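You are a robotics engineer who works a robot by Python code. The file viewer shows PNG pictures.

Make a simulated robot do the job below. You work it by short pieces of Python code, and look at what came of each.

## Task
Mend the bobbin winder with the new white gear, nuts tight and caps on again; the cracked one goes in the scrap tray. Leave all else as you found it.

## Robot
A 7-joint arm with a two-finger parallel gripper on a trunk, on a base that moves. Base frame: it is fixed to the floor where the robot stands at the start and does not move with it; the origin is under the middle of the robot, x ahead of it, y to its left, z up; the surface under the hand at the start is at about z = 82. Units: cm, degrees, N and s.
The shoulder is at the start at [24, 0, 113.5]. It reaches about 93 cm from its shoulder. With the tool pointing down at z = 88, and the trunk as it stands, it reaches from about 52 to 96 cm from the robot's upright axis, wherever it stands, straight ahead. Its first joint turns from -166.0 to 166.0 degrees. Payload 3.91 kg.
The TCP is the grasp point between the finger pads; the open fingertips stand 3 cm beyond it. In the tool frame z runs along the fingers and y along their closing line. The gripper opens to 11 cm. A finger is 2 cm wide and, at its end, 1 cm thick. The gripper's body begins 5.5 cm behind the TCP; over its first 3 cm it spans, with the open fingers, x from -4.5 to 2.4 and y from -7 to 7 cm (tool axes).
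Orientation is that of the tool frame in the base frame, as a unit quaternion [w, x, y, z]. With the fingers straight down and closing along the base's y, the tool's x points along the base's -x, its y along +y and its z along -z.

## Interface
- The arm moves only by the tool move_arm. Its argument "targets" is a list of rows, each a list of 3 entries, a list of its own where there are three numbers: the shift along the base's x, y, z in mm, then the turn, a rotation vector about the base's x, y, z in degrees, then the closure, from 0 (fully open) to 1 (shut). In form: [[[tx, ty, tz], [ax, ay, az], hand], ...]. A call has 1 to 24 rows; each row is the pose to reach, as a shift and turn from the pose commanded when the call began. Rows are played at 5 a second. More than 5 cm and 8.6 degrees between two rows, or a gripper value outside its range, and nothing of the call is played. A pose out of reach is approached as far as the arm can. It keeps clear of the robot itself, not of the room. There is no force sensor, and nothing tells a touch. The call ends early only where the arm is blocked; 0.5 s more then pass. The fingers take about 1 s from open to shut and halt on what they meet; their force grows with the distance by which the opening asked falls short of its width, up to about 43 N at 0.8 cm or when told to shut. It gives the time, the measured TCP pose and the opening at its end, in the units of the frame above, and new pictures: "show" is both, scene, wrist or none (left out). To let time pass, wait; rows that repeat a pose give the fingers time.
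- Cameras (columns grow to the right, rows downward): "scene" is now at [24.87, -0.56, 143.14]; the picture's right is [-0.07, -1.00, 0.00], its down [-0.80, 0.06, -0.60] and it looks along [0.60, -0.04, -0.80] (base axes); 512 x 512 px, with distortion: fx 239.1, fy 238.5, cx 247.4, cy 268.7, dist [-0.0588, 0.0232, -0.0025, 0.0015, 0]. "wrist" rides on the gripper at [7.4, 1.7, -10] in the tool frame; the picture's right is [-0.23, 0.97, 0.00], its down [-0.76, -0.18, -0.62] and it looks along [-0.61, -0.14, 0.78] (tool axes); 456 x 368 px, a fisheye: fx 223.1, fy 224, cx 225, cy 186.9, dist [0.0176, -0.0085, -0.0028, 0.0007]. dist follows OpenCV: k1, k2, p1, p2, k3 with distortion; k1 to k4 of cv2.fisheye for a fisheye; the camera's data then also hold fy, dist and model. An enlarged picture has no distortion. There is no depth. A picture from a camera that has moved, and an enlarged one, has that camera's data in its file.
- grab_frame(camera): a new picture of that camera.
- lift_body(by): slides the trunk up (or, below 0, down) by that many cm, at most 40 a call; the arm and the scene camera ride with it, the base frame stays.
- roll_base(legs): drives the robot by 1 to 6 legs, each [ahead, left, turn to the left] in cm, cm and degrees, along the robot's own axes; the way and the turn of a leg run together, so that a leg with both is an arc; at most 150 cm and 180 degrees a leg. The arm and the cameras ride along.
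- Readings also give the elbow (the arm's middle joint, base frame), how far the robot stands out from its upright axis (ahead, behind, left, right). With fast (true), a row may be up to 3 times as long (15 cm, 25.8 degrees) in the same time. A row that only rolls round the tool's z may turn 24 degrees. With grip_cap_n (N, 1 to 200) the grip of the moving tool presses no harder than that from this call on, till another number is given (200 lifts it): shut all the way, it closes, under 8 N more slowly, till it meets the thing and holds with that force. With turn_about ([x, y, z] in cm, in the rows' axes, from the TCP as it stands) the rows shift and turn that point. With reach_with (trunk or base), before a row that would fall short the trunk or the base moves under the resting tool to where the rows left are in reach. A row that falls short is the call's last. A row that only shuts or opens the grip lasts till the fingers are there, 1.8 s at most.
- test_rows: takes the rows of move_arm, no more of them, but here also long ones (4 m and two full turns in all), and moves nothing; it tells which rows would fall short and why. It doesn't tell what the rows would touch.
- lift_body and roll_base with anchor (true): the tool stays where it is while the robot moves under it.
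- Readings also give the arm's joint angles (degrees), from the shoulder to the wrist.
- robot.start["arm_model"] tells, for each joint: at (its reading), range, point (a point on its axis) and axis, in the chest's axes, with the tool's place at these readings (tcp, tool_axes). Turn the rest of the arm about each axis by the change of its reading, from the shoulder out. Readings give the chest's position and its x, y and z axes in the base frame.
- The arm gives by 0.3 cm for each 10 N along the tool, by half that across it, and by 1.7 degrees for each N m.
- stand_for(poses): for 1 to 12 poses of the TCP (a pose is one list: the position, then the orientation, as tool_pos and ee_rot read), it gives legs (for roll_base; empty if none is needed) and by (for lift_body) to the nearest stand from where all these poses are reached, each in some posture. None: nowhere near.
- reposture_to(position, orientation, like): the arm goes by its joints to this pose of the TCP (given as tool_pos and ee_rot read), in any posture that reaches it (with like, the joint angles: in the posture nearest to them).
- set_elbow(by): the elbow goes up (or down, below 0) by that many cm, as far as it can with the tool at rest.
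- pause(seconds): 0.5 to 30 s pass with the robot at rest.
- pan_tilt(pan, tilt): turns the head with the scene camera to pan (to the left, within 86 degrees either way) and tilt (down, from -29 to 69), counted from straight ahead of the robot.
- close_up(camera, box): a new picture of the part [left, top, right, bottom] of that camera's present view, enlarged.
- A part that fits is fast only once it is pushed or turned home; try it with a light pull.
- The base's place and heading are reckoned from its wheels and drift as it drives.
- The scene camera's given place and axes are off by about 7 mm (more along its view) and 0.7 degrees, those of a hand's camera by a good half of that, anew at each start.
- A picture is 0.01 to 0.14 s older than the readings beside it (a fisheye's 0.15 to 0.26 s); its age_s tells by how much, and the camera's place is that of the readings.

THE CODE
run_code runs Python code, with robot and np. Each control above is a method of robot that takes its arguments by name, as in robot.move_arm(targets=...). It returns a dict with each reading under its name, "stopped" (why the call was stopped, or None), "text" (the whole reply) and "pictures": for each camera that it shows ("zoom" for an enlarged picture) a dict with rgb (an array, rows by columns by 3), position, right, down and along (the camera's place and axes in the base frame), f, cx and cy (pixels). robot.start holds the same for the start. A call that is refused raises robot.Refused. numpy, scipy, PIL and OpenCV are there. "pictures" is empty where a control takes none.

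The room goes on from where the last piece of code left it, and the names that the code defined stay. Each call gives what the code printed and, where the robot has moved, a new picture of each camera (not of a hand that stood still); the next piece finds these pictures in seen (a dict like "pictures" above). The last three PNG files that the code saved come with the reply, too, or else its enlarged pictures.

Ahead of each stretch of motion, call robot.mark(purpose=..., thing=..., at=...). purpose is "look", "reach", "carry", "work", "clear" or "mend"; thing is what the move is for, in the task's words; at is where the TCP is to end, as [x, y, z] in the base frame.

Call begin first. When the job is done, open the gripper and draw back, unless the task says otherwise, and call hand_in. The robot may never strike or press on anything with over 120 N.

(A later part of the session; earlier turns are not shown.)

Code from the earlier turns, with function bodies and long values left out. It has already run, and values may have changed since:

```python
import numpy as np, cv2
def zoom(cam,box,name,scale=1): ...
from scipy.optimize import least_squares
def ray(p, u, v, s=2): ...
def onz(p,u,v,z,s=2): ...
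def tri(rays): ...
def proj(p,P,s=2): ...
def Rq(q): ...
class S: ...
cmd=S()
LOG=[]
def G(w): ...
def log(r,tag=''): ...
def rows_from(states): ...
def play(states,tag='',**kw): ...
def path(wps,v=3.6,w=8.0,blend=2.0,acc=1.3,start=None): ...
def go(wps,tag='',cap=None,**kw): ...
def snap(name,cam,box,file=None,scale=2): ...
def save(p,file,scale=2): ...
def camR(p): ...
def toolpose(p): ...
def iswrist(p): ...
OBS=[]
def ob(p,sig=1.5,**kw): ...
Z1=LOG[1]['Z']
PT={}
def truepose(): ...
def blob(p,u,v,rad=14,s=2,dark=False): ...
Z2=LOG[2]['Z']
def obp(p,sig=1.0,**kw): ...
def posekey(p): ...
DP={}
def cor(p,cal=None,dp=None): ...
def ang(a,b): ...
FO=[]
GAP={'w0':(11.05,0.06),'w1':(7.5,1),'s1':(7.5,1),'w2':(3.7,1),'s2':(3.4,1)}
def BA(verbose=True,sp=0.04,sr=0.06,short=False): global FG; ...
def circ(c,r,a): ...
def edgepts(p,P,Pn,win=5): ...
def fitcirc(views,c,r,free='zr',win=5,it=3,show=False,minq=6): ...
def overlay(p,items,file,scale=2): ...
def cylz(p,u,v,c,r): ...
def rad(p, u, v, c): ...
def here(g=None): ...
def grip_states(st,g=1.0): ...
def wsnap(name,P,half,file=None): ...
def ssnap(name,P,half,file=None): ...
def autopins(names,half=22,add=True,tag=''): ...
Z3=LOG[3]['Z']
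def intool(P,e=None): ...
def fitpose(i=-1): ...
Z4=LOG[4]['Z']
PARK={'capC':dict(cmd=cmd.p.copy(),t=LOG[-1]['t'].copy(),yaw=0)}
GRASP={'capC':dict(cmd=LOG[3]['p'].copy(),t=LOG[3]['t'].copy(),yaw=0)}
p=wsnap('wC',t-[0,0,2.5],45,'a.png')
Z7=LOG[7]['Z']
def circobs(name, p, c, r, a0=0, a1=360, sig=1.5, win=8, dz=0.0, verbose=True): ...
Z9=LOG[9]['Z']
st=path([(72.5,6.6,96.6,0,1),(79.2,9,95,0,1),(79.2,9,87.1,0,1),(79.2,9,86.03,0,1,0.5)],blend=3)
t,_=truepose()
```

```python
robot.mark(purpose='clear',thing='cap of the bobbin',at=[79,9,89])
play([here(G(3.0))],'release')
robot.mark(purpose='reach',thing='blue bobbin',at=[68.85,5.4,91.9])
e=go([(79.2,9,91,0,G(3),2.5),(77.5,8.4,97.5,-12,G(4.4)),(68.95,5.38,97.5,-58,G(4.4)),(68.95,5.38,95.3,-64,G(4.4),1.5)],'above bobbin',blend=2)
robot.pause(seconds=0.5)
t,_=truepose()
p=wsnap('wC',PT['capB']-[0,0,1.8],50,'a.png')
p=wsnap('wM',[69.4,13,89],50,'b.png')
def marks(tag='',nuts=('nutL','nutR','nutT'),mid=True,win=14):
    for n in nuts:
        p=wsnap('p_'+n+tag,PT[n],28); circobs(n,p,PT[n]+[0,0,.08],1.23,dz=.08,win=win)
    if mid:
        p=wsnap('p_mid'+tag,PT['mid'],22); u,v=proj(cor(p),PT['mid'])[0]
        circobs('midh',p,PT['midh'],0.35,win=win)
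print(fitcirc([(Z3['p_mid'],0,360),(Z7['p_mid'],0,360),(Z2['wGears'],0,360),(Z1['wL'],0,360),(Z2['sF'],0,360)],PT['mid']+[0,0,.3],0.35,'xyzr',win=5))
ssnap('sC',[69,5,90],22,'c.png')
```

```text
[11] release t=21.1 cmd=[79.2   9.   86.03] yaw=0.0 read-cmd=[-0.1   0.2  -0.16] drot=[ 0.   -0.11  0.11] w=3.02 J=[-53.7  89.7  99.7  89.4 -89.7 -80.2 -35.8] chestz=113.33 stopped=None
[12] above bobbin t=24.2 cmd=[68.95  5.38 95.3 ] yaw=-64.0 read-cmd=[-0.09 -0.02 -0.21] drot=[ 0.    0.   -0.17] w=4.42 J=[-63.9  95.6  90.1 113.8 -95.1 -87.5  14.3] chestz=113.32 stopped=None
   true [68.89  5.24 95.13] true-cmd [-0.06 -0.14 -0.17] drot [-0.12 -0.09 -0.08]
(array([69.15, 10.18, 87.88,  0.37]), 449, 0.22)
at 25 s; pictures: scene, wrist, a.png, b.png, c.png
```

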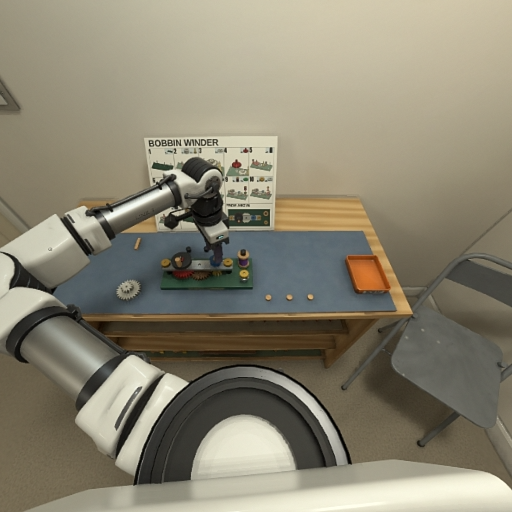

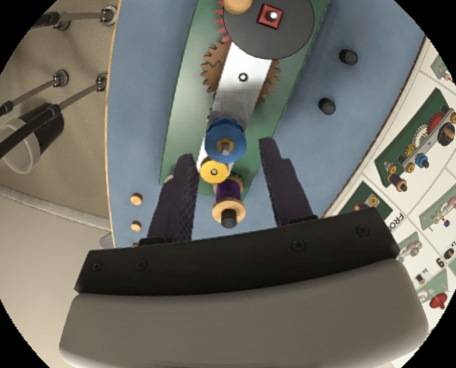

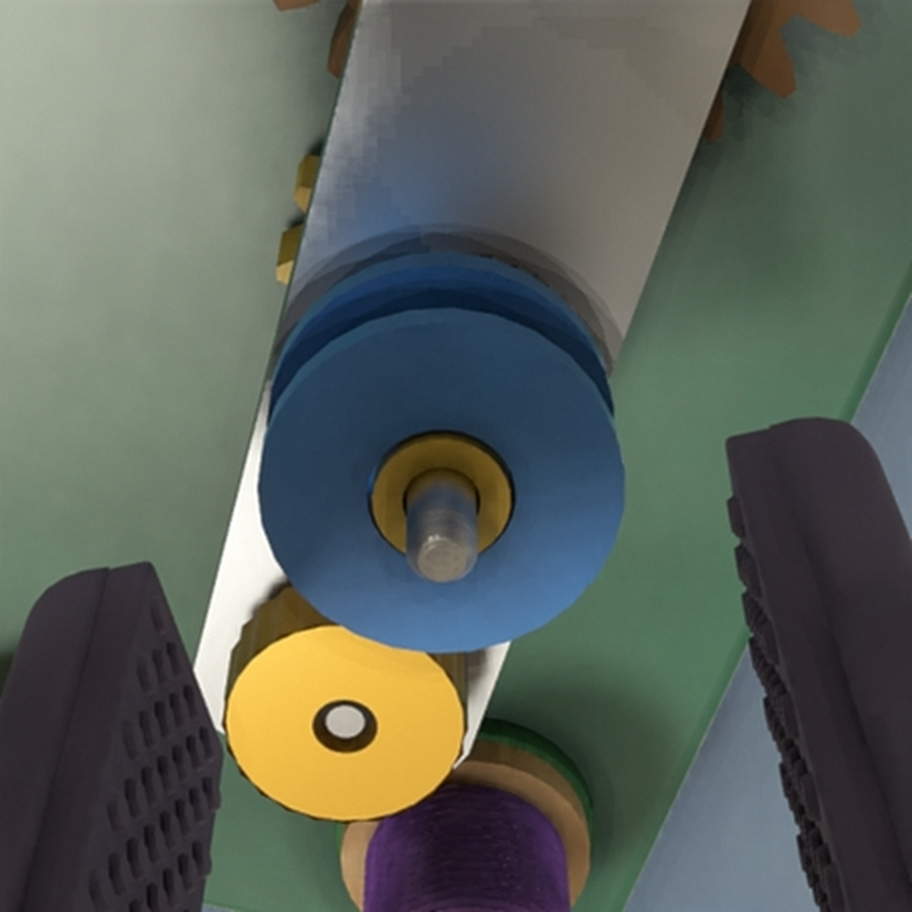

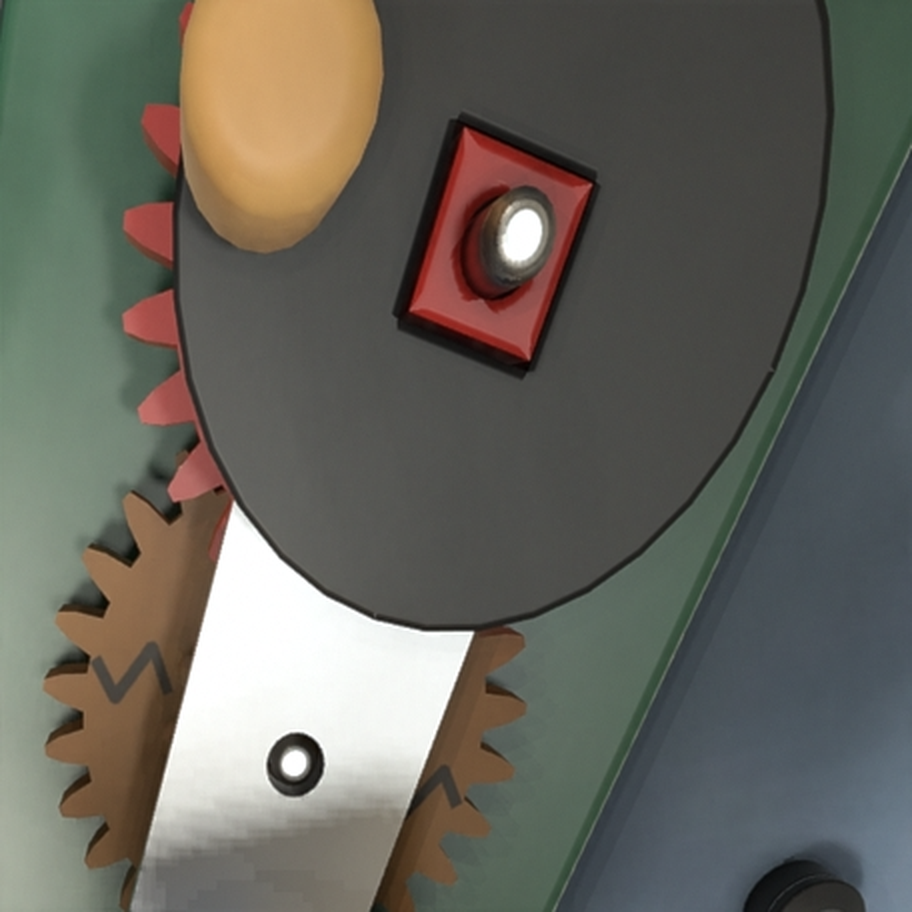

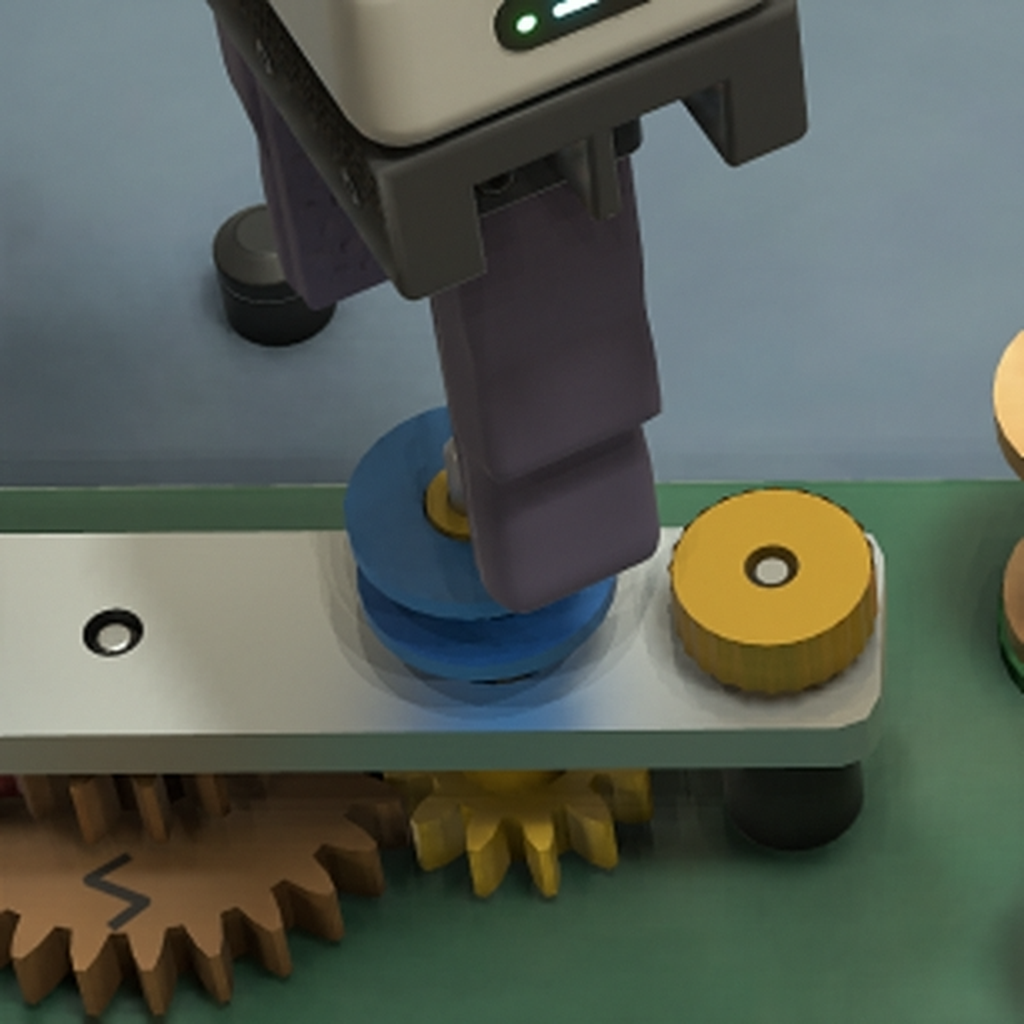

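```python
Z12=LOG[12]['Z'];Z5=LOG[5]['Z']
obp(Z12['wC'],1.5,nutR=(346,720)); obp(Z12['wM'],1.5,mid=(295,763),pinC=(521,235))
ob(Z12['wC'],2,pinB=(441,560))
ob(Z12['sC'],2.5,nutR=(771,570),mid=(114,638))
ob(Z9['sC'],2.5,pinB=(513,558),nutR=(780,669),mid=(202,728)); ob(Z4['sC'],2.5,pinC=(526,541),nutL=(225,657),mid=(917,701))
ob(Z5['sC'],2.5,pinC=(316,676),mid=(804,880)); ob(Z7['sC'],2.5,pinC=(160,602),mid=(487,739),nutR=(967,689),capB=(740,572))
p=wsnap('p_capS',PT['capS'],25,'a.png'); print(proj(cor(p),PT['capS']))
x,n,m=fitcirc([(p,0,360)],PT['capS'],0.45,'xyr',win=12); print(x,n,m)
FO+=[(Z12['wC'],Z12['wC'],'w12',1,-1,151,560),(Z12['wC'],Z12['wC'],'w12',1,1,725,438)]; GAP['w12']=(4.5,0.1)
FO+=[(Z7['wC'],Z7['wC'],'w7',1,-1,198,359),(Z7['wC'],Z7['wC'],'w7',1,1,656,263),(Z7['wC'],Z7['wC'],'w7',-1,-1,274,580)]; GAP['w7']=(3.1,0.1)
BA(sp=0.08,sr=0.1); fitpose(12)
wsnap('p_caps',[79,12,84],45,'b.png')
```

```text
nutR (346, 720) 344.9 721.1 17.9
mid (295, 763) 293.9 762.5 14.0
pinC (521, 235) 521.3 236.2 23.9
[[453.8  446.45]]
[70.95 -2.83 90.79  0.49] 68 0.39
w [ 0.07 -0.03  0.15 -0.15 -0.18 -0.23] [0.18 0.13 0.08 0.04 0.06 0.07]
s [ 0.08  0.42  0.23 -0.42 -0.41  0.83] [0.23 0.21 0.11 0.23 0.26 0.21]
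fg [0.96 3.  ] [0.01 0.05] {'s1': 7.55, 's2': 3.39, 'w0': 11.1, 'w1': 7.53, 'w12': 4.54, 'w2': 3.78, 'w7': 3.16}
capB [68.8   5.38 92.22] [0.05 0.05 0.09]
capC [69.41 14.96 92.22] [0.05 0.04 0.09]
capS [71.02 -2.73 90.81] [0.07 0.08 0.11]
gear [64.81 31.49 85.11] [0.07 0.05 0.1 ]
mid [69.11 10.16 87.79] [0.05 0.04 0.09]
nutL [69.74 19.76 88.99] [0.05 0.04 0.09]
nutR [68.59  1.87 89.02] [0.06 0.06 0.1 ]
nutT [65.2  -2.57 87.59] [0.06 0.07 0.11]
pinB [68.81  5.35 91.52] [0.06 0.06 0.1 ]
pinC [69.43 14.93 91.5 ] [0.06 0.04 0.1 ]
[0.0, 24.86, -0.56, 143.1] [-0.02  0.02 -0.04 -0.01 -0.02 -0.01]
[0.0, 24.87, -0.56, 143.14] [-0.02  0.02 -0.01  0.01 -0.01 -0.03]
[0.0, 24.87, -0.56, 143.21] [-0.02  0.02 -0.01 -0.   -0.01 -0.01]
[0.0, 24.87, -0.55, 142.97] [-0.04  0.01 -0.01  0.   -0.   -0.02]
[0.0, 24.87, -0.55, 143.02] [-0.03  0.02 -0.01 -0.01 -0.02 -0.01]
[0.0, 24.87, -0.55, 143.21] [-0.02  0.   -0.01  0.01 -0.01 -0.01]
[1.0, 49.54, 44.22, 121.67] [-0.06  0.02 -0.08 -0.04 -0.03  0.03]
[1.0, 58.35, 25.67, 112.99] [ 0.02  0.03 -0.01 -0.    0.04 -0.06]
[1.0, 61.37, 7.14, 103.82] [-0.   -0.02  0.01 -0.02 -0.11  0.05]
[1.0, 61.92, 16.54, 107.43] [-0.02  0.02  0.01 -0.03 -0.03 -0.05]
[1.0, 61.94, 16.61, 103.72] [ 0.05 -0.01  0.01  0.02  0.04  0.02]
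[1.0, 67.17, 12.66, 105.11] [ 0.03 -0.03  0.03  0.05  0.09  0.02]
chi2 46.4672753548077 dof 134
fing [ 2.43  1.74 -1.25 -0.81  0.19 -0.07 -0.73 -0.1   1.17 -1.22 -1.73  0.53 -0.37 -0.44  0.51 -0.63  0.28  0.89  0.73  0.3  -1.63 -0.44  0.66 -0.61
 -0.97 -0.17 -0.72 -0.15  0.48  4.87 -0.41  1.89  0.21 -0.38 -0.27  0.05 -0.28  0.48 -1.61 -0.32  0.24  3.63]
   fit 12 [68.95  5.33 95.14] fit-cmd [ 0.   -0.05 -0.16] drot [-0.09 -0.11 -0.05]
at 25 s; pictures: a.png, b.png
```

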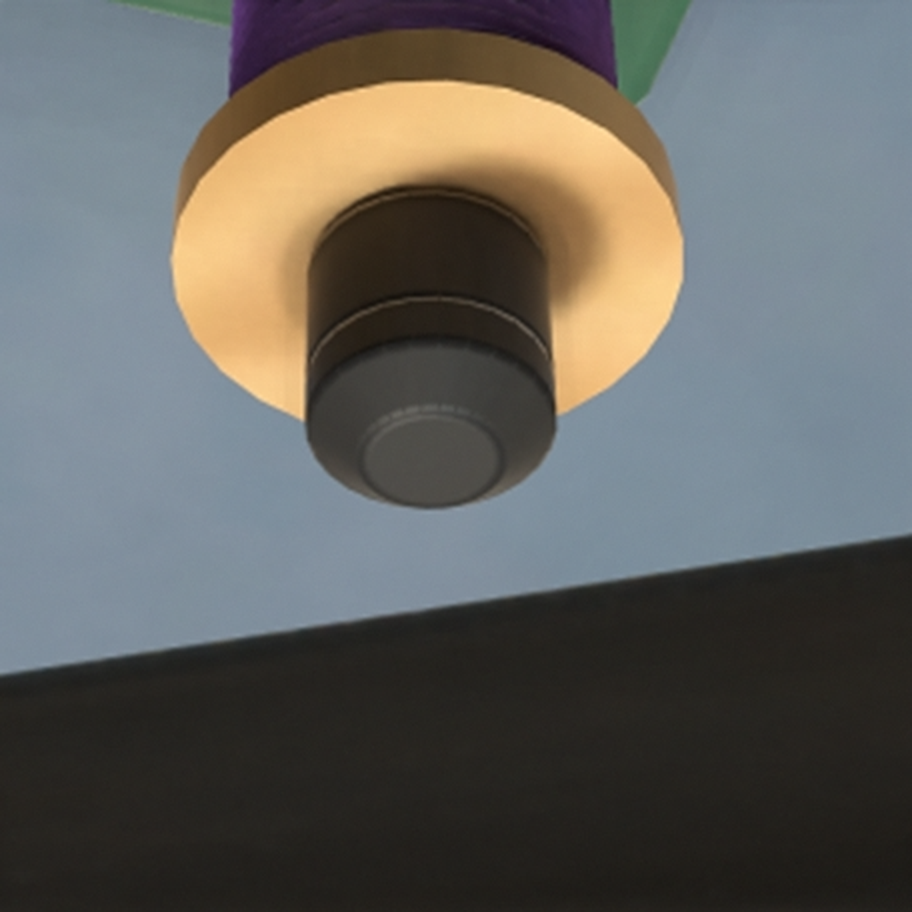

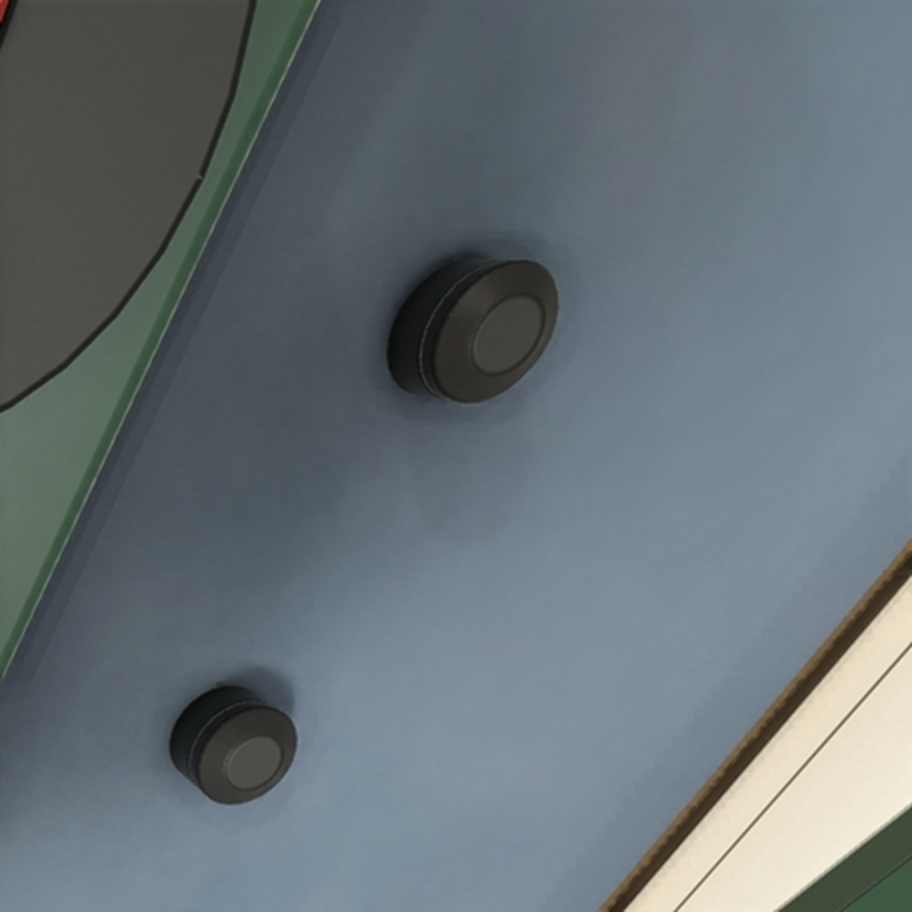

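```python
ob(Z12['p_capS'],2,capS=(432,460)); ob(Z12['p_caps'],1.5,pkC=(508,334),pkB=(254,762)); ob(Z7['sC'],2,pkC=(293,448))
ob(LOG[10]['Z']['wC'],2,pkB=(455,538)); ob(Z5['wC'],2,pkC=(459,560))
BA(sp=0.08,sr=0.1,short=True); fitpose(12)
pB,pC=PT['pinB'],PT['pinC']
print('bobbin top',fitcirc([(Z12['wC'],150,390),(Z7['wC'],90,270),(Z9['wC'],90,270),(Z9['sC'],0,360)],[pB[0],pB[1],90.4],1.6,'xyzr',win=5))
bx=fitcirc([(Z12['wC'],150,390),(Z7['wC'],90,270),(Z9['wC'],90,270),(Z9['sC'],0,360)],[pB[0],pB[1],90.4],1.6,'xyzr',win=5)[0]
print([round(cylz(Z7['wC'],455,v,bx,1.6),2) for v in (193,175,121,101)],[round(cylz(Z9['sC'],528,v,bx,1.6),2) for v in (697,711,750,764)])
cr=fitcirc([(Z12['wM'],200,380),(Z3['wC'],0,360),(Z4['wC'],0,360),(Z4['sC'],-100,100),(Z5['sC'],-100,100)],[pC[0],pC[1],90.3],2.9,'xyzr',win=5);print('crank',cr); cr=cr[0]
print([round(cylz(Z5['sC'],335,v,cr,2.9),2) for v in (949,1003)], [round(cylz(Z3['sC'],505,v,cr,2.9),2) for v in (702,749)])
print('nutR',[round(cylz(Z12['sC'],773,v,PT['nutR'],1.27),2) for v in (645,695)])
# bridge edges
for z in (87.9,88.0,88.1):
    print(z,[ (onz(cor(Z12['sC']),u,v,z)-PT['mid'])[:2] for u,v in ((114,736),(114,535))],[(onz(cor(Z12['wM']),u,v,z)-PT['mid'])[:2] for u,v in ((166,763),(424,763))])
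sq=[onz(cor(Z12['wM']),u,v,90.45) for u,v in ((463,126),(594,184),(531,363),(407,317))]
print(np.array(sq)-pC,[np.degrees(np.arctan2(*(sq[(i+1)%4]-sq[i])[1::-1])).round(1) for i in range(4)],[np.linalg.norm(sq[(i+1)%4]-sq[i]).round(2) for i in range(4)])
sq=[onz(cor(Z12['wM']),u,v,90.3) for u,v in ((459,113),(601,179),(526,378),(396,326))]
print(np.array(sq)-pC,[np.degrees(np.arctan2(*(sq[(i+1)%4]-sq[i])[1::-1])).round(1) for i in range(4)],[np.linalg.norm(sq[(i+1)%4]-sq[i]).round(2) for i in range(4)])
```

```text
w [ 0.12 -0.06  0.13 -0.15 -0.17 -0.23] [0.15 0.12 0.08 0.03 0.05 0.07]
s [ 0.01  0.36  0.2  -0.38 -0.49  0.9 ] [0.21 0.19 0.11 0.21 0.23 0.2 ]
fg [0.96 3.  ] [0.01 0.05] {'s1': 7.55, 's2': 3.39, 'w0': 11.1, 'w1': 7.53, 'w12': 4.54, 'w2': 3.78, 'w7': 3.16}
capB [68.78  5.4  92.23] [0.05 0.05 0.09]
capC [69.4  14.97 92.22] [0.05 0.04 0.08]
capS [70.99 -2.7  90.84] [0.06 0.07 0.1 ]
gear [64.79 31.49 85.12] [0.06 0.05 0.1 ]
mid [69.08 10.17 87.8 ] [0.05 0.04 0.09]
nutL [69.71 19.77 89.  ] [0.05 0.04 0.09]
nutR [68.56  1.89 89.04] [0.05 0.06 0.09]
nutT [65.17 -2.54 87.62] [0.05 0.07 0.1 ]
pinB [68.79  5.36 91.53] [0.05 0.06 0.1 ]
pinC [69.4  14.93 91.51] [0.05 0.04 0.1 ]
pkB [79.15  9.03 84.1 ] [0.66 0.2  1.11]
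pkC [79.51 14.98 83.99] [0.16 0.05 0.25]
chi2 48.132239984300625 dof 140
   fit 12 [68.94  5.33 95.13] fit-cmd [-0.01 -0.05 -0.17] drot [-0.08 -0.09 -0.05]
bobbin top (array([68.79,  5.38, 90.46,  1.59]), 221, 0.28)
[np.float64(90.48), np.float64(90.2), np.float64(89.31), np.float64(88.95)] [np.float64(90.47), np.float64(90.17), np.float64(89.3), np.float64(88.98)]
crank (array([69.4 , 14.96, 90.29,  2.9 ]), 207, 0.39)
[np.float64(90.33), np.float64(89.38)] [np.float64(90.49), np.float64(89.43)]
nutR [np.float64(89.18), np.float64(88.18)]
87.9 [array([-1.61, -0.08]), array([1.59, 0.06])] [array([-1.63, -0.36]), array([1.64, 0.38])]
88.0 [array([-1.68, -0.1 ]), array([1.51, 0.04])] [array([-1.63, -0.34]), array([1.62, 0.39])]
88.1 [array([-1.76, -0.12]), array([1.43, 0.02])] [array([-1.63, -0.32]), array([1.6 , 0.41])]
[[-0.56  0.67 -1.06]
 [ 0.68  0.6  -1.06]
 [ 0.61 -0.63 -1.06]
 [-0.63 -0.58 -1.06]] [np.float64(-3.6), np.float64(-93.3), np.float64(177.8), np.float64(87.0)] [np.float64(1.24), np.float64(1.23), np.float64(1.23), np.float64(1.26)]
[[-0.61  0.77 -1.21]
 [ 0.75  0.66 -1.21]
 [ 0.63 -0.73 -1.21]
 [-0.69 -0.65 -1.21]] [np.float64(-4.3), np.float64(-95.0), np.float64(176.6), np.float64(86.6)] [np.float64(1.36), np.float64(1.4), np.float64(1.32), np.float64(1.42)]
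at 25 s; pictures: none, as the robot has not moved
```

```python
robot.mark(purpose='reach',thing='blue bobbin',at=[68.8,5.4,92.05])
st=path([(68.83,5.42,92.19,-64,G(4.4),1.2)])
play(grip_states(st),'grip bobbin',grip_cap_n=25)
t,_=truepose()
p=wsnap('wC',t-[0,0,2],50,'a.png'); ssnap('sC',t-[0,0,2.5],20,'b.png')
```

```text
[13] grip bobbin t=27.3 cmd=[68.83  5.42 92.19] yaw=-64.0 read-cmd=[-0.06 -0.06  0.04] drot=[-0.1   0.06 -0.11] w=3.0 J=[-63.9  93.1  93.  114.3 -91.7 -85.9  13.7] chestz=113.35 stopped=None
   true [68.64  5.18 92.13] true-cmd [-0.19 -0.24 -0.06] drot [-0.19  0.   -0.08]
at 27 s; pictures: scene, wrist, a.png, b.png
```

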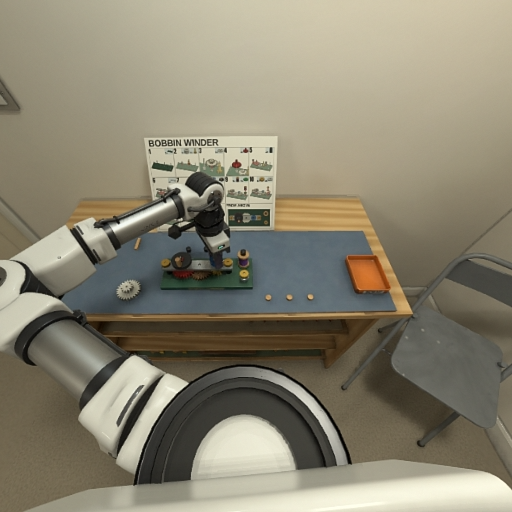

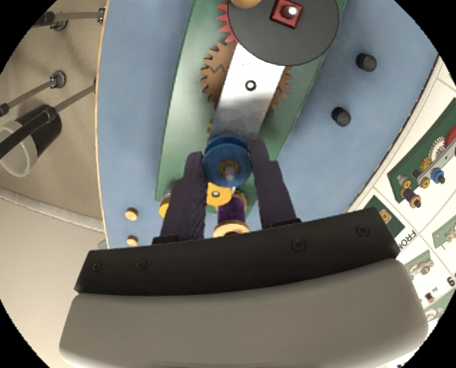

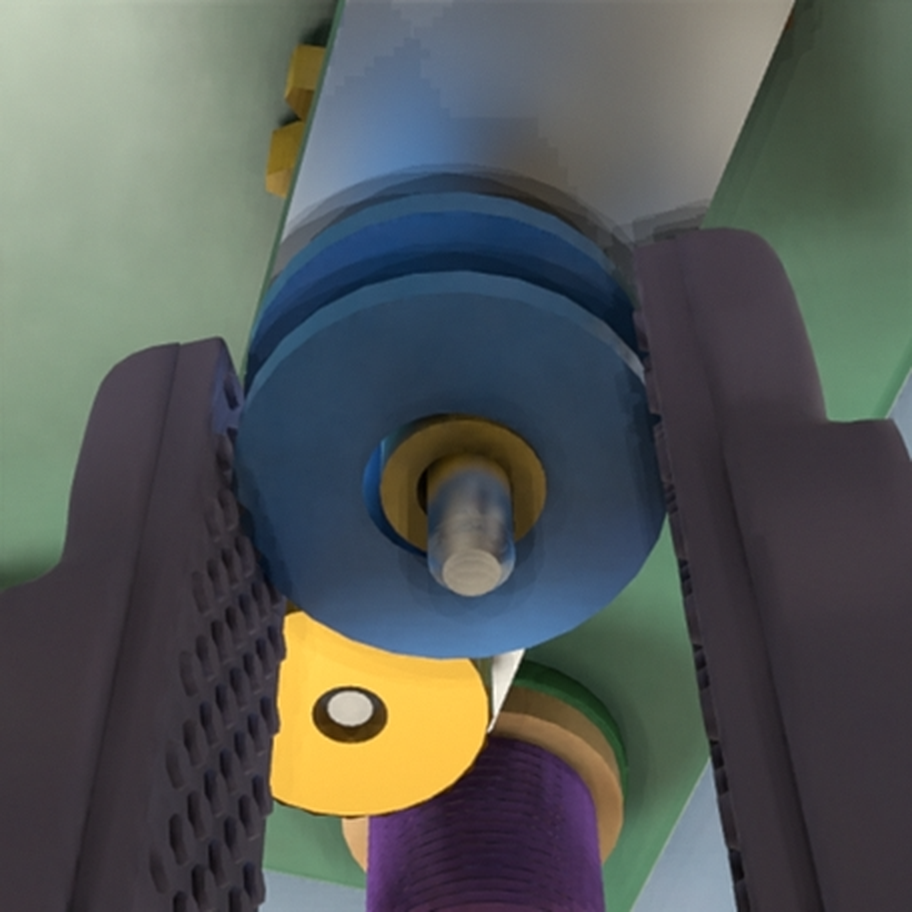

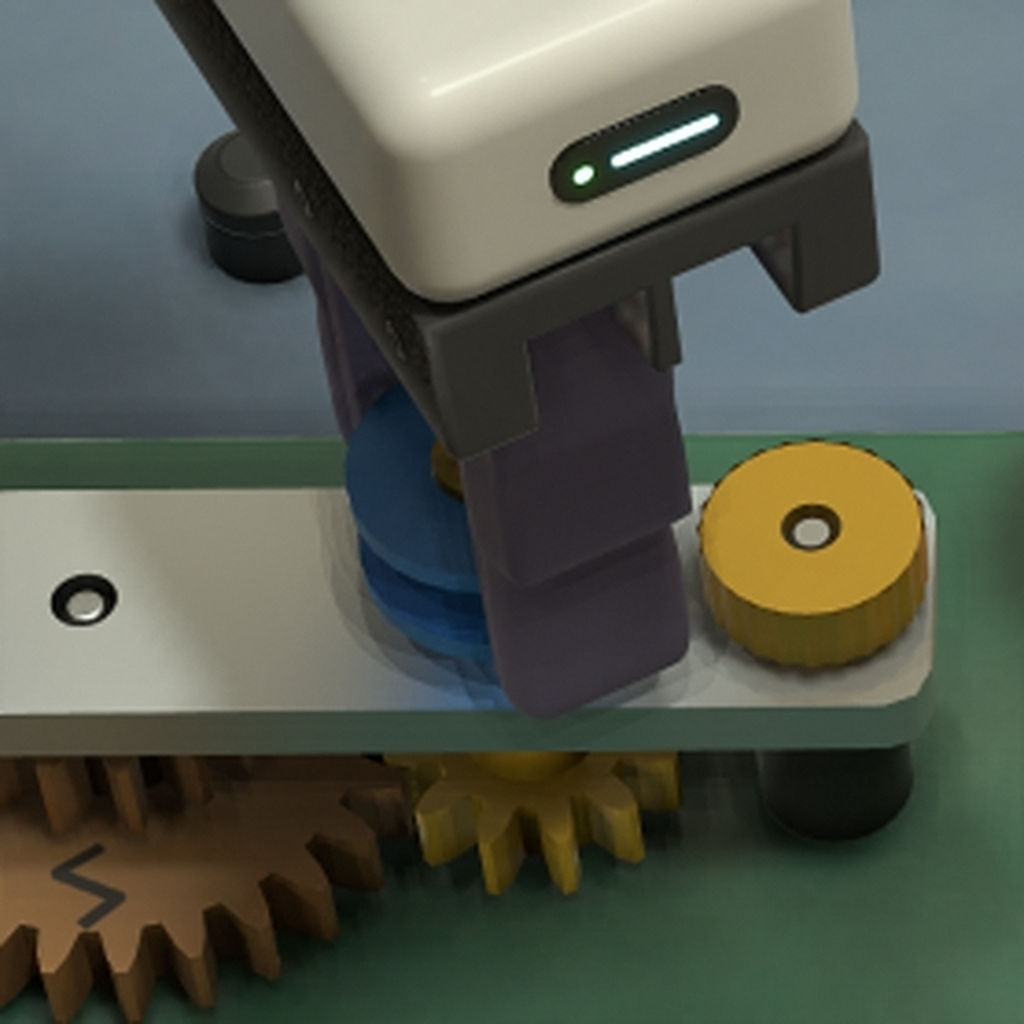

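```python
Z13=LOG[13]['Z']
obp(Z13['wC'],1.5,nutR=(350,708)); ob(Z13['wC'],2,pinB=(472,572))
p=wsnap('wM',[69.4,13,89],55,'b.png'); print(proj(cor(p),[PT['mid'],PT['pinC']]))
def pnp(obs,sp=0.12,sr=0.15,i=-1,verbose=True):
    """obs: (3D point, picture, u, v, sigma); refines this pose only"""
    k=posekey(obs[0][1])
    def f(x):
        return np.r_[np.concatenate([(proj(cor(p,None,{k:x}),P)[0]-[u,v])/s for P,p,u,v,s in obs]),x[:3]/sr,x[3:]/sp]
    s=least_squares(f,np.zeros(6)); DP[k]=s.x
    if verbose: print('   pnp',s.x,'res',s.fun[:-6])
    return fitpose(i)
```

```text
nutR (350, 708) 349.8 707.9 20.0
[[261.45 765.66]
 [562.55 178.12]]
at 27 s; pictures: b.png
```

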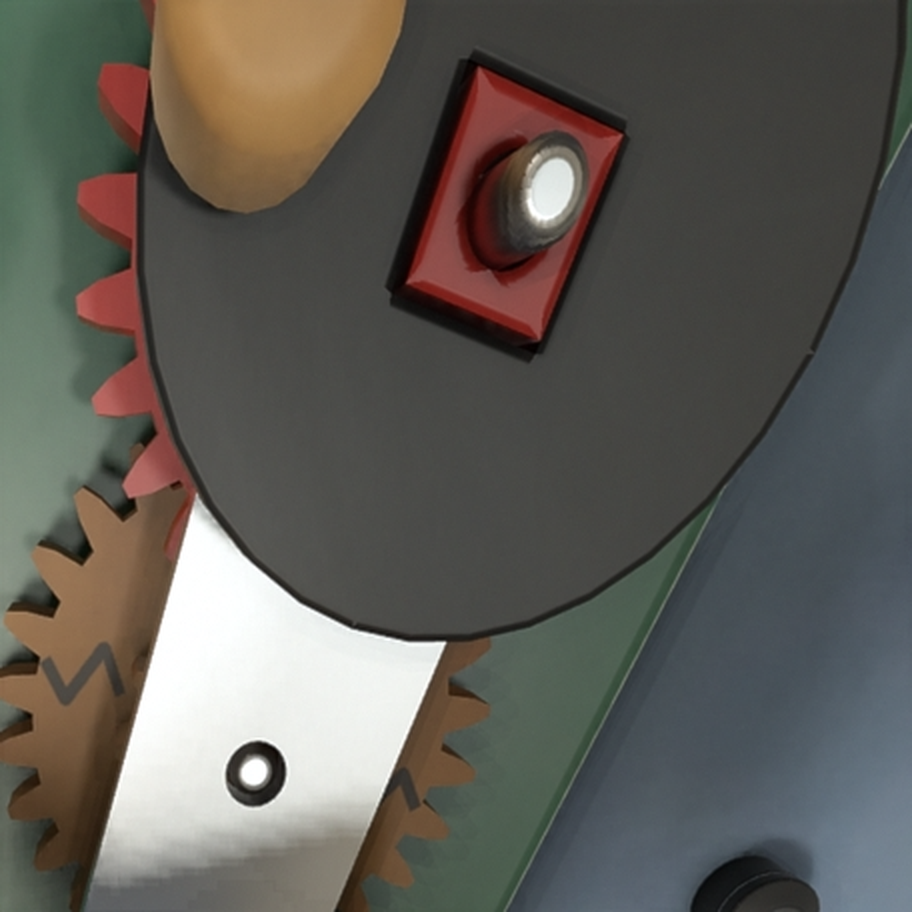

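```python
obp(Z13['wM'],1.5,mid=(254,771),pinC=(553,188))
BA(sp=0.09,sr=0.1,short=True); fitpose(13); fitpose(12)
x,n,m=fitcirc([(Z13['wC'],0,360)],[68.75,5.35,90.46],1.59,'xy',win=8);print(x,n,m,'rel pin',x[:2]-PT['pinB'][:2],'in tool',intool(x[:3]))
print('pin in tool',intool(PT['pinB']))
print(fitcirc([(Z13['wC'],0,360)],x[:3],0.66,'r',win=3),fitcirc([(Z12['wC'],0,360)],[68.79,5.38,90.46],0.62,'xyr',win=3))
```

```text
mid (254, 771) 253.8 771.4 14.6
pinC (553, 188) 550.2 188.8 26.2
w [ 0.12 -0.07  0.13 -0.14 -0.17 -0.24] [0.15 0.12 0.08 0.03 0.05 0.07]
s [ 0.01  0.38  0.2  -0.39 -0.48  0.86] [0.21 0.19 0.11 0.21 0.23 0.2 ]
fg [0.96 3.  ] [0.01 0.05] {'s1': 7.55, 's2': 3.39, 'w0': 11.1, 'w1': 7.53, 'w12': 4.54, 'w2': 3.78, 'w7': 3.17}
capB [68.76  5.39 92.24] [0.05 0.05 0.09]
capC [69.38 14.96 92.22] [0.05 0.04 0.08]
capS [70.98 -2.72 90.84] [0.06 0.07 0.1 ]
gear [64.78 31.48 85.11] [0.06 0.05 0.1 ]
mid [69.07 10.16 87.81] [0.05 0.04 0.09]
nutL [69.7  19.76 89.  ] [0.05 0.04 0.09]
nutR [68.55  1.88 89.04] [0.05 0.06 0.09]
nutT [65.16 -2.55 87.63] [0.05 0.07 0.1 ]
pinB [68.78  5.35 91.54] [0.05 0.06 0.1 ]
pinC [69.4  14.93 91.5 ] [0.05 0.04 0.1 ]
pkB [79.05  9.05 84.26] [0.71 0.22 1.19]
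pkC [79.52 14.97 83.97] [0.16 0.05 0.26]
chi2 48.25184889936423 dof 148
   fit 13 [68.69  5.24 92.12] fit-cmd [-0.14 -0.18 -0.07] drot [-0.18 -0.02 -0.06]
   fit 12 [68.93  5.32 95.14] fit-cmd [-0.02 -0.06 -0.16] drot [-0.08 -0.08 -0.06]
[68.67  5.28 90.46  1.59] 78 0.25 rel pin [-0.11 -0.07] in tool [ 0.06 -0.    1.66]
pin in tool [0.07 0.13 0.59]
(array([68.67,  5.28, 90.46,  0.65]), 68, 0.51) (array([68.78,  5.37, 90.46,  0.63]), 66, 0.39)
at 27 s; pictures: none, as the robot has not moved
```

```python
GRASP['bobbin']=dict(cmd=cmd.p.copy(),t=LOG[13]['t'].copy(),yaw=-64)
robot.mark(purpose='carry',thing='blue bobbin',at=[74,-11,85.8])
e=go([(68.93,5.49,92.35,-64,1,0.4),(68.92,5.48,96.2,-64,1,0.8)],'lift bobbin',blend=0.1)
t,_=truepose()
p=wsnap('wC',t-[0,0,3.5],50,'a.png'); ssnap('sC',t-[0,0,4.5],20,'b.png')
```

```text
[14] lift bobbin t=29.0 cmd=[68.92  5.48 96.2 ] yaw=-64.0 read-cmd=[-0.1  -0.17 -0.13] drot=[-0.1   0.06 -0.11] w=3.0 J=[-63.9  95.6  89.  113.8 -95.6 -88.6  14.2] chestz=113.6 stopped=None
   true [68.81  5.28 96.25] true-cmd [-0.11 -0.2   0.05] drot [-0.21 -0.07 -0.01]
at 29 s; pictures: scene, wrist, a.png, b.png
```

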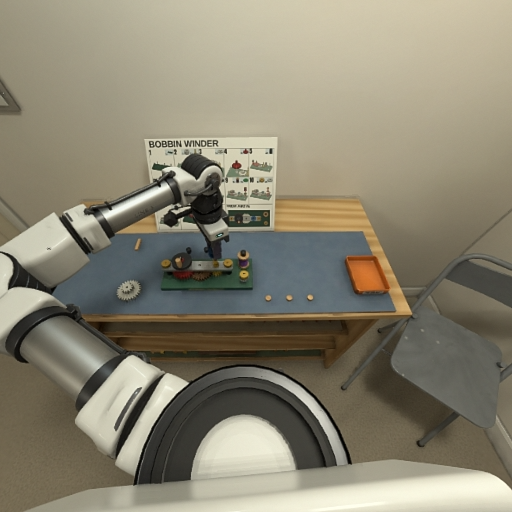

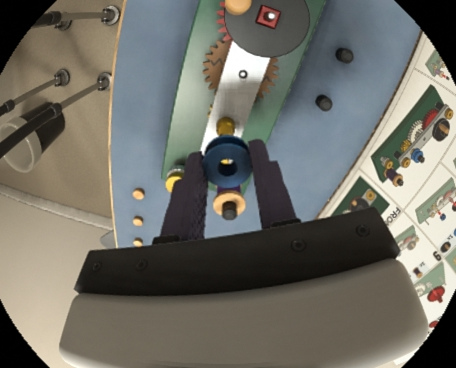

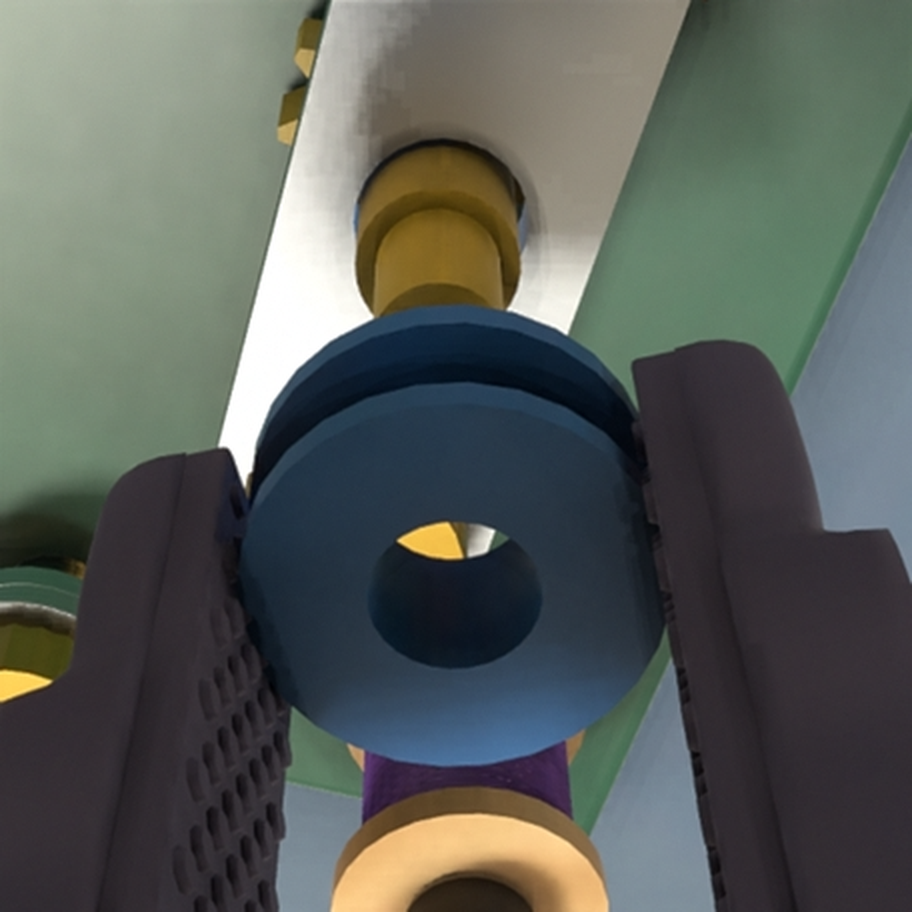

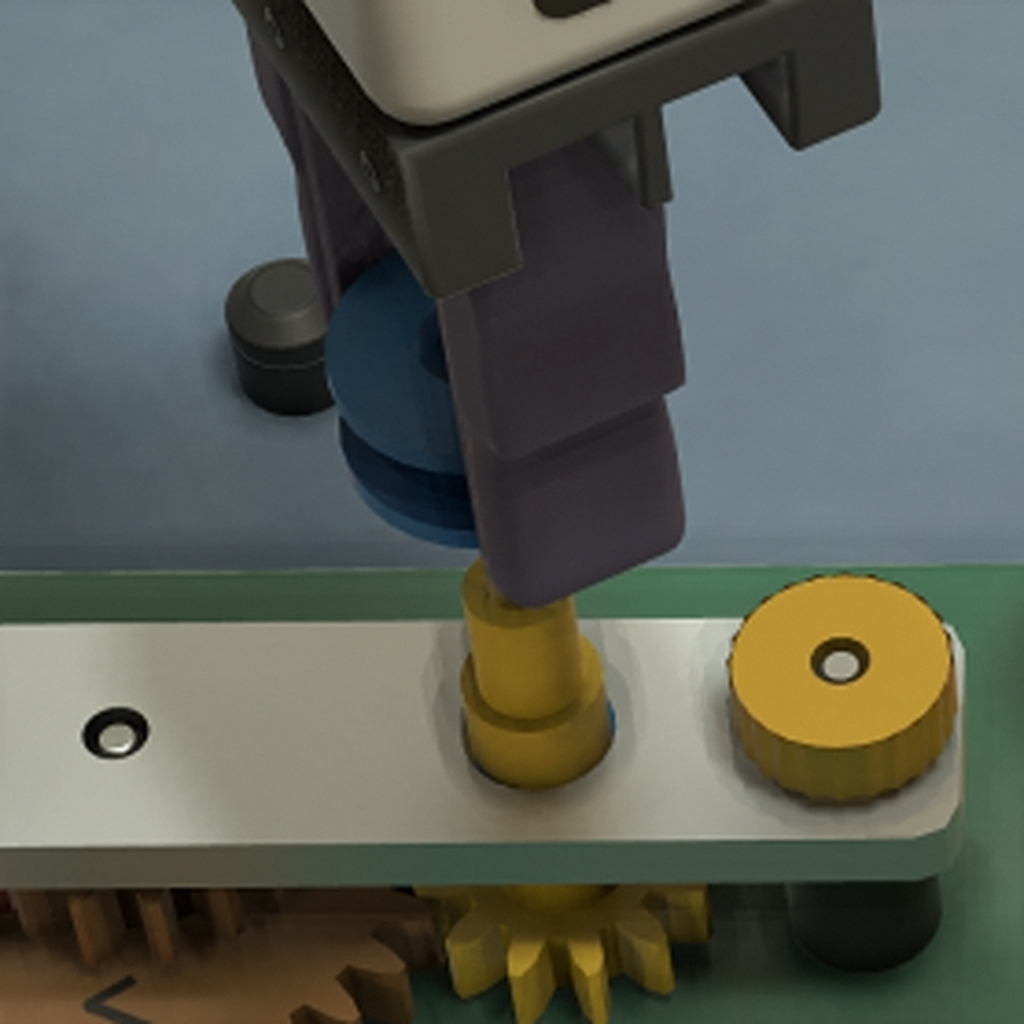

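```python
st=path([(70.2,1.5,96.6,-64,1),(74,-11.5,96,-64,1),(74,-11.5,87,-64,1),(74,-11.5,85.88,-64,1,0.5)],blend=3)
play(st,'bobbin on mat')
t,_=truepose()
PARK['bobbin']=dict(cmd=cmd.p.copy(),t=t.copy(),yaw=-64)
p=wsnap('wC',t-[0,0,3.5],50,'a.png'); ssnap('sC',t-[0,0,2.5],20,'b.png')
```

```text
[15] bobbin on mat t=31.5 cmd=[ 74.   -11.5   85.88] yaw=-64.0 read-cmd=[-0.15 -0.01  0.06] drot=[-0.1   0.06 -0.11] w=3.0 J=[-36.8  89.6  99.3 100.2 -88.  -80.7   0.4] chestz=113.13 stopped=None
   true [ 73.88 -11.59  85.94] true-cmd [-0.12 -0.09  0.06] drot [-0.22 -0.08 -0.16]
at 32 s; pictures: scene, wrist, a.png, b.png
```

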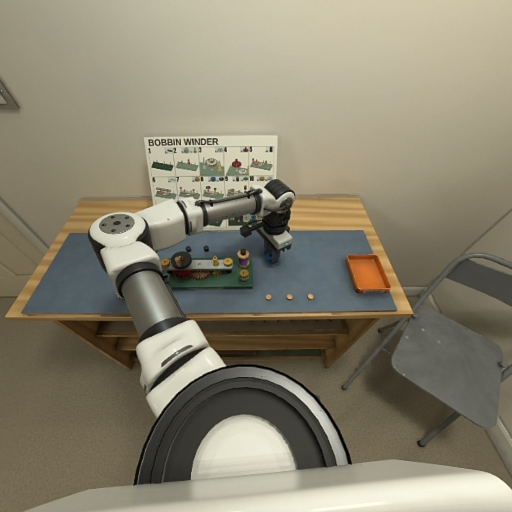

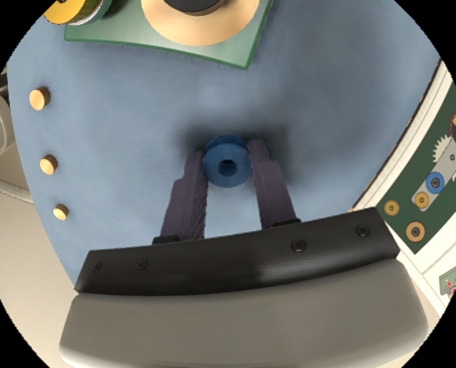

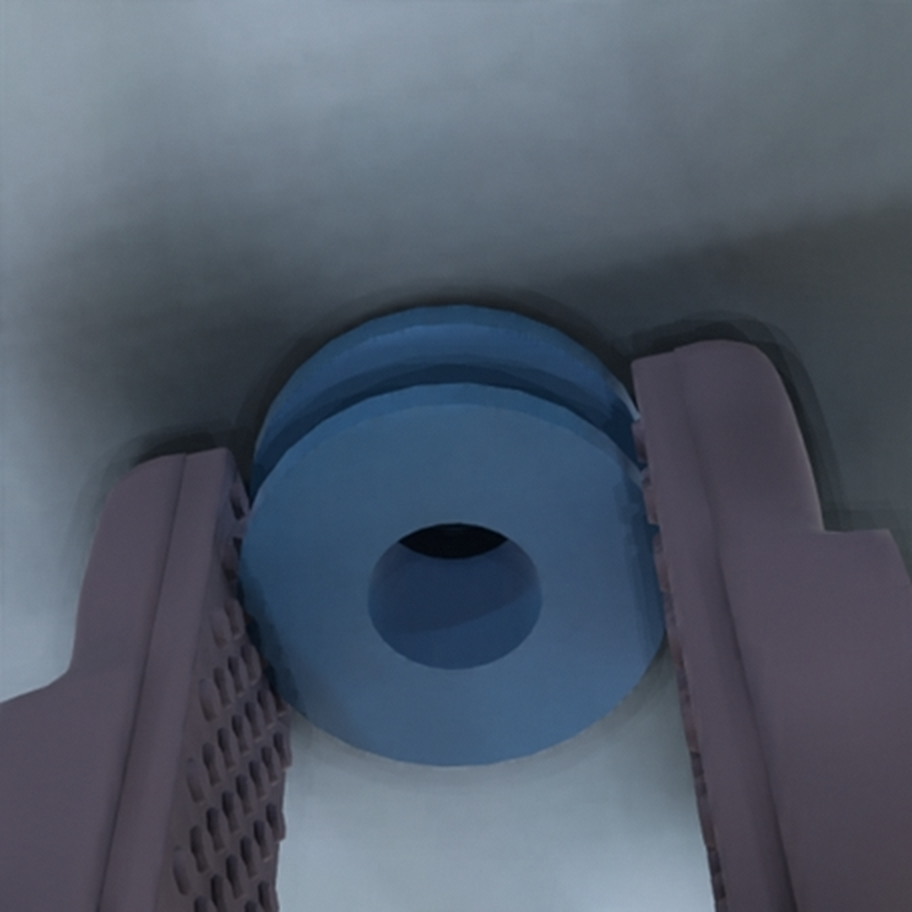

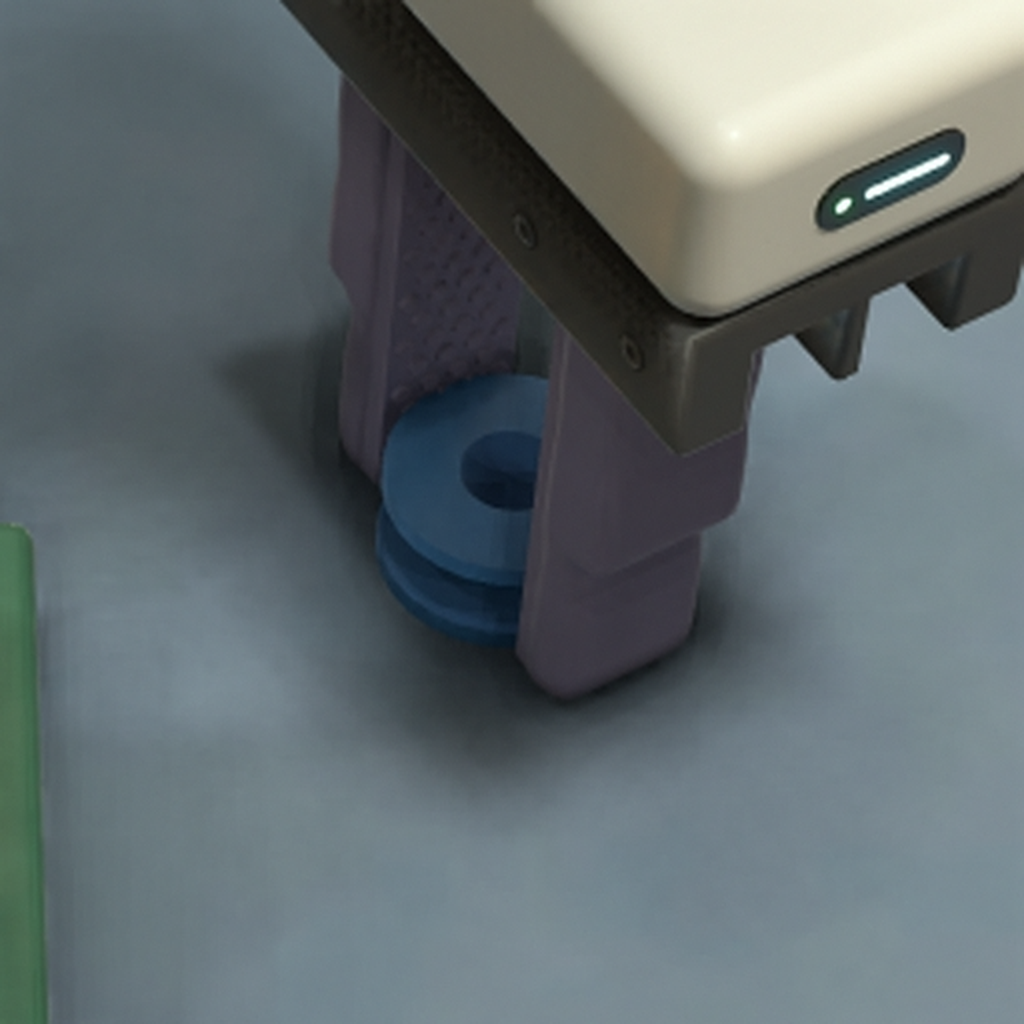

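```python
robot.mark(purpose='clear',thing='blue bobbin',at=[74,-11.5,89])
play([here(G(4.4))],'release')
robot.mark(purpose='reach',thing='crank',at=[69.4,14.95,92.45])
e=go([(74,-11.5,91,-64,G(4.4),2.5),(73.5,-8.5,98,-64,G(5.5)),(69.5,15.05,98,-64,G(7.2)),(69.5,15.05,92.58,-64,G(7.2),1.3)],'at crank',blend=2)
robot.pause(seconds=0.5)
t,_=truepose()
p=wsnap('wC',t-[0,0,2],60,'a.png'); print(proj(cor(p),[PT['pinC'],PT['mid']]))
p=wsnap('wL',PT['nutL'],30,'b.png'); print(proj(cor(p),[PT['nutL']]))
p=wsnap('wR',[68.7,3.5,89.5],30,'c.png'); print(proj(cor(p),[PT['nutR'],PT['pinB']]))
```

```text
[16] release t=32.3 cmd=[ 74.   -11.5   85.88] yaw=-64.0 read-cmd=[-0.17 -0.01  0.04] drot=[-0.06 -0.1  -0.11] w=4.39 J=[-36.8  89.5  99.4 100.3 -87.9 -80.7   0.4] chestz=113.11 stopped=None
[17] at crank t=36.2 cmd=[69.5  15.05 92.58] yaw=-64.0 read-cmd=[-0.18  0.04 -0.16] drot=[-0.1   0.06 -0.11] w=7.22 J=[-72.6  91.6  92.3 108.6 -90.9 -87.3  28.1] chestz=113.76 stopped=None
   true [69.34 14.87 92.43] true-cmd [-0.16 -0.18 -0.15] drot [-0.26 -0.03 -0.02]
[[464.15 536.36]
 [341.9  665.68]]
[[431.38 497.13]]
[[435.23 494.91]
 [496.6  535.92]]
at 37 s; pictures: scene, wrist, a.png, b.png, c.png
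```

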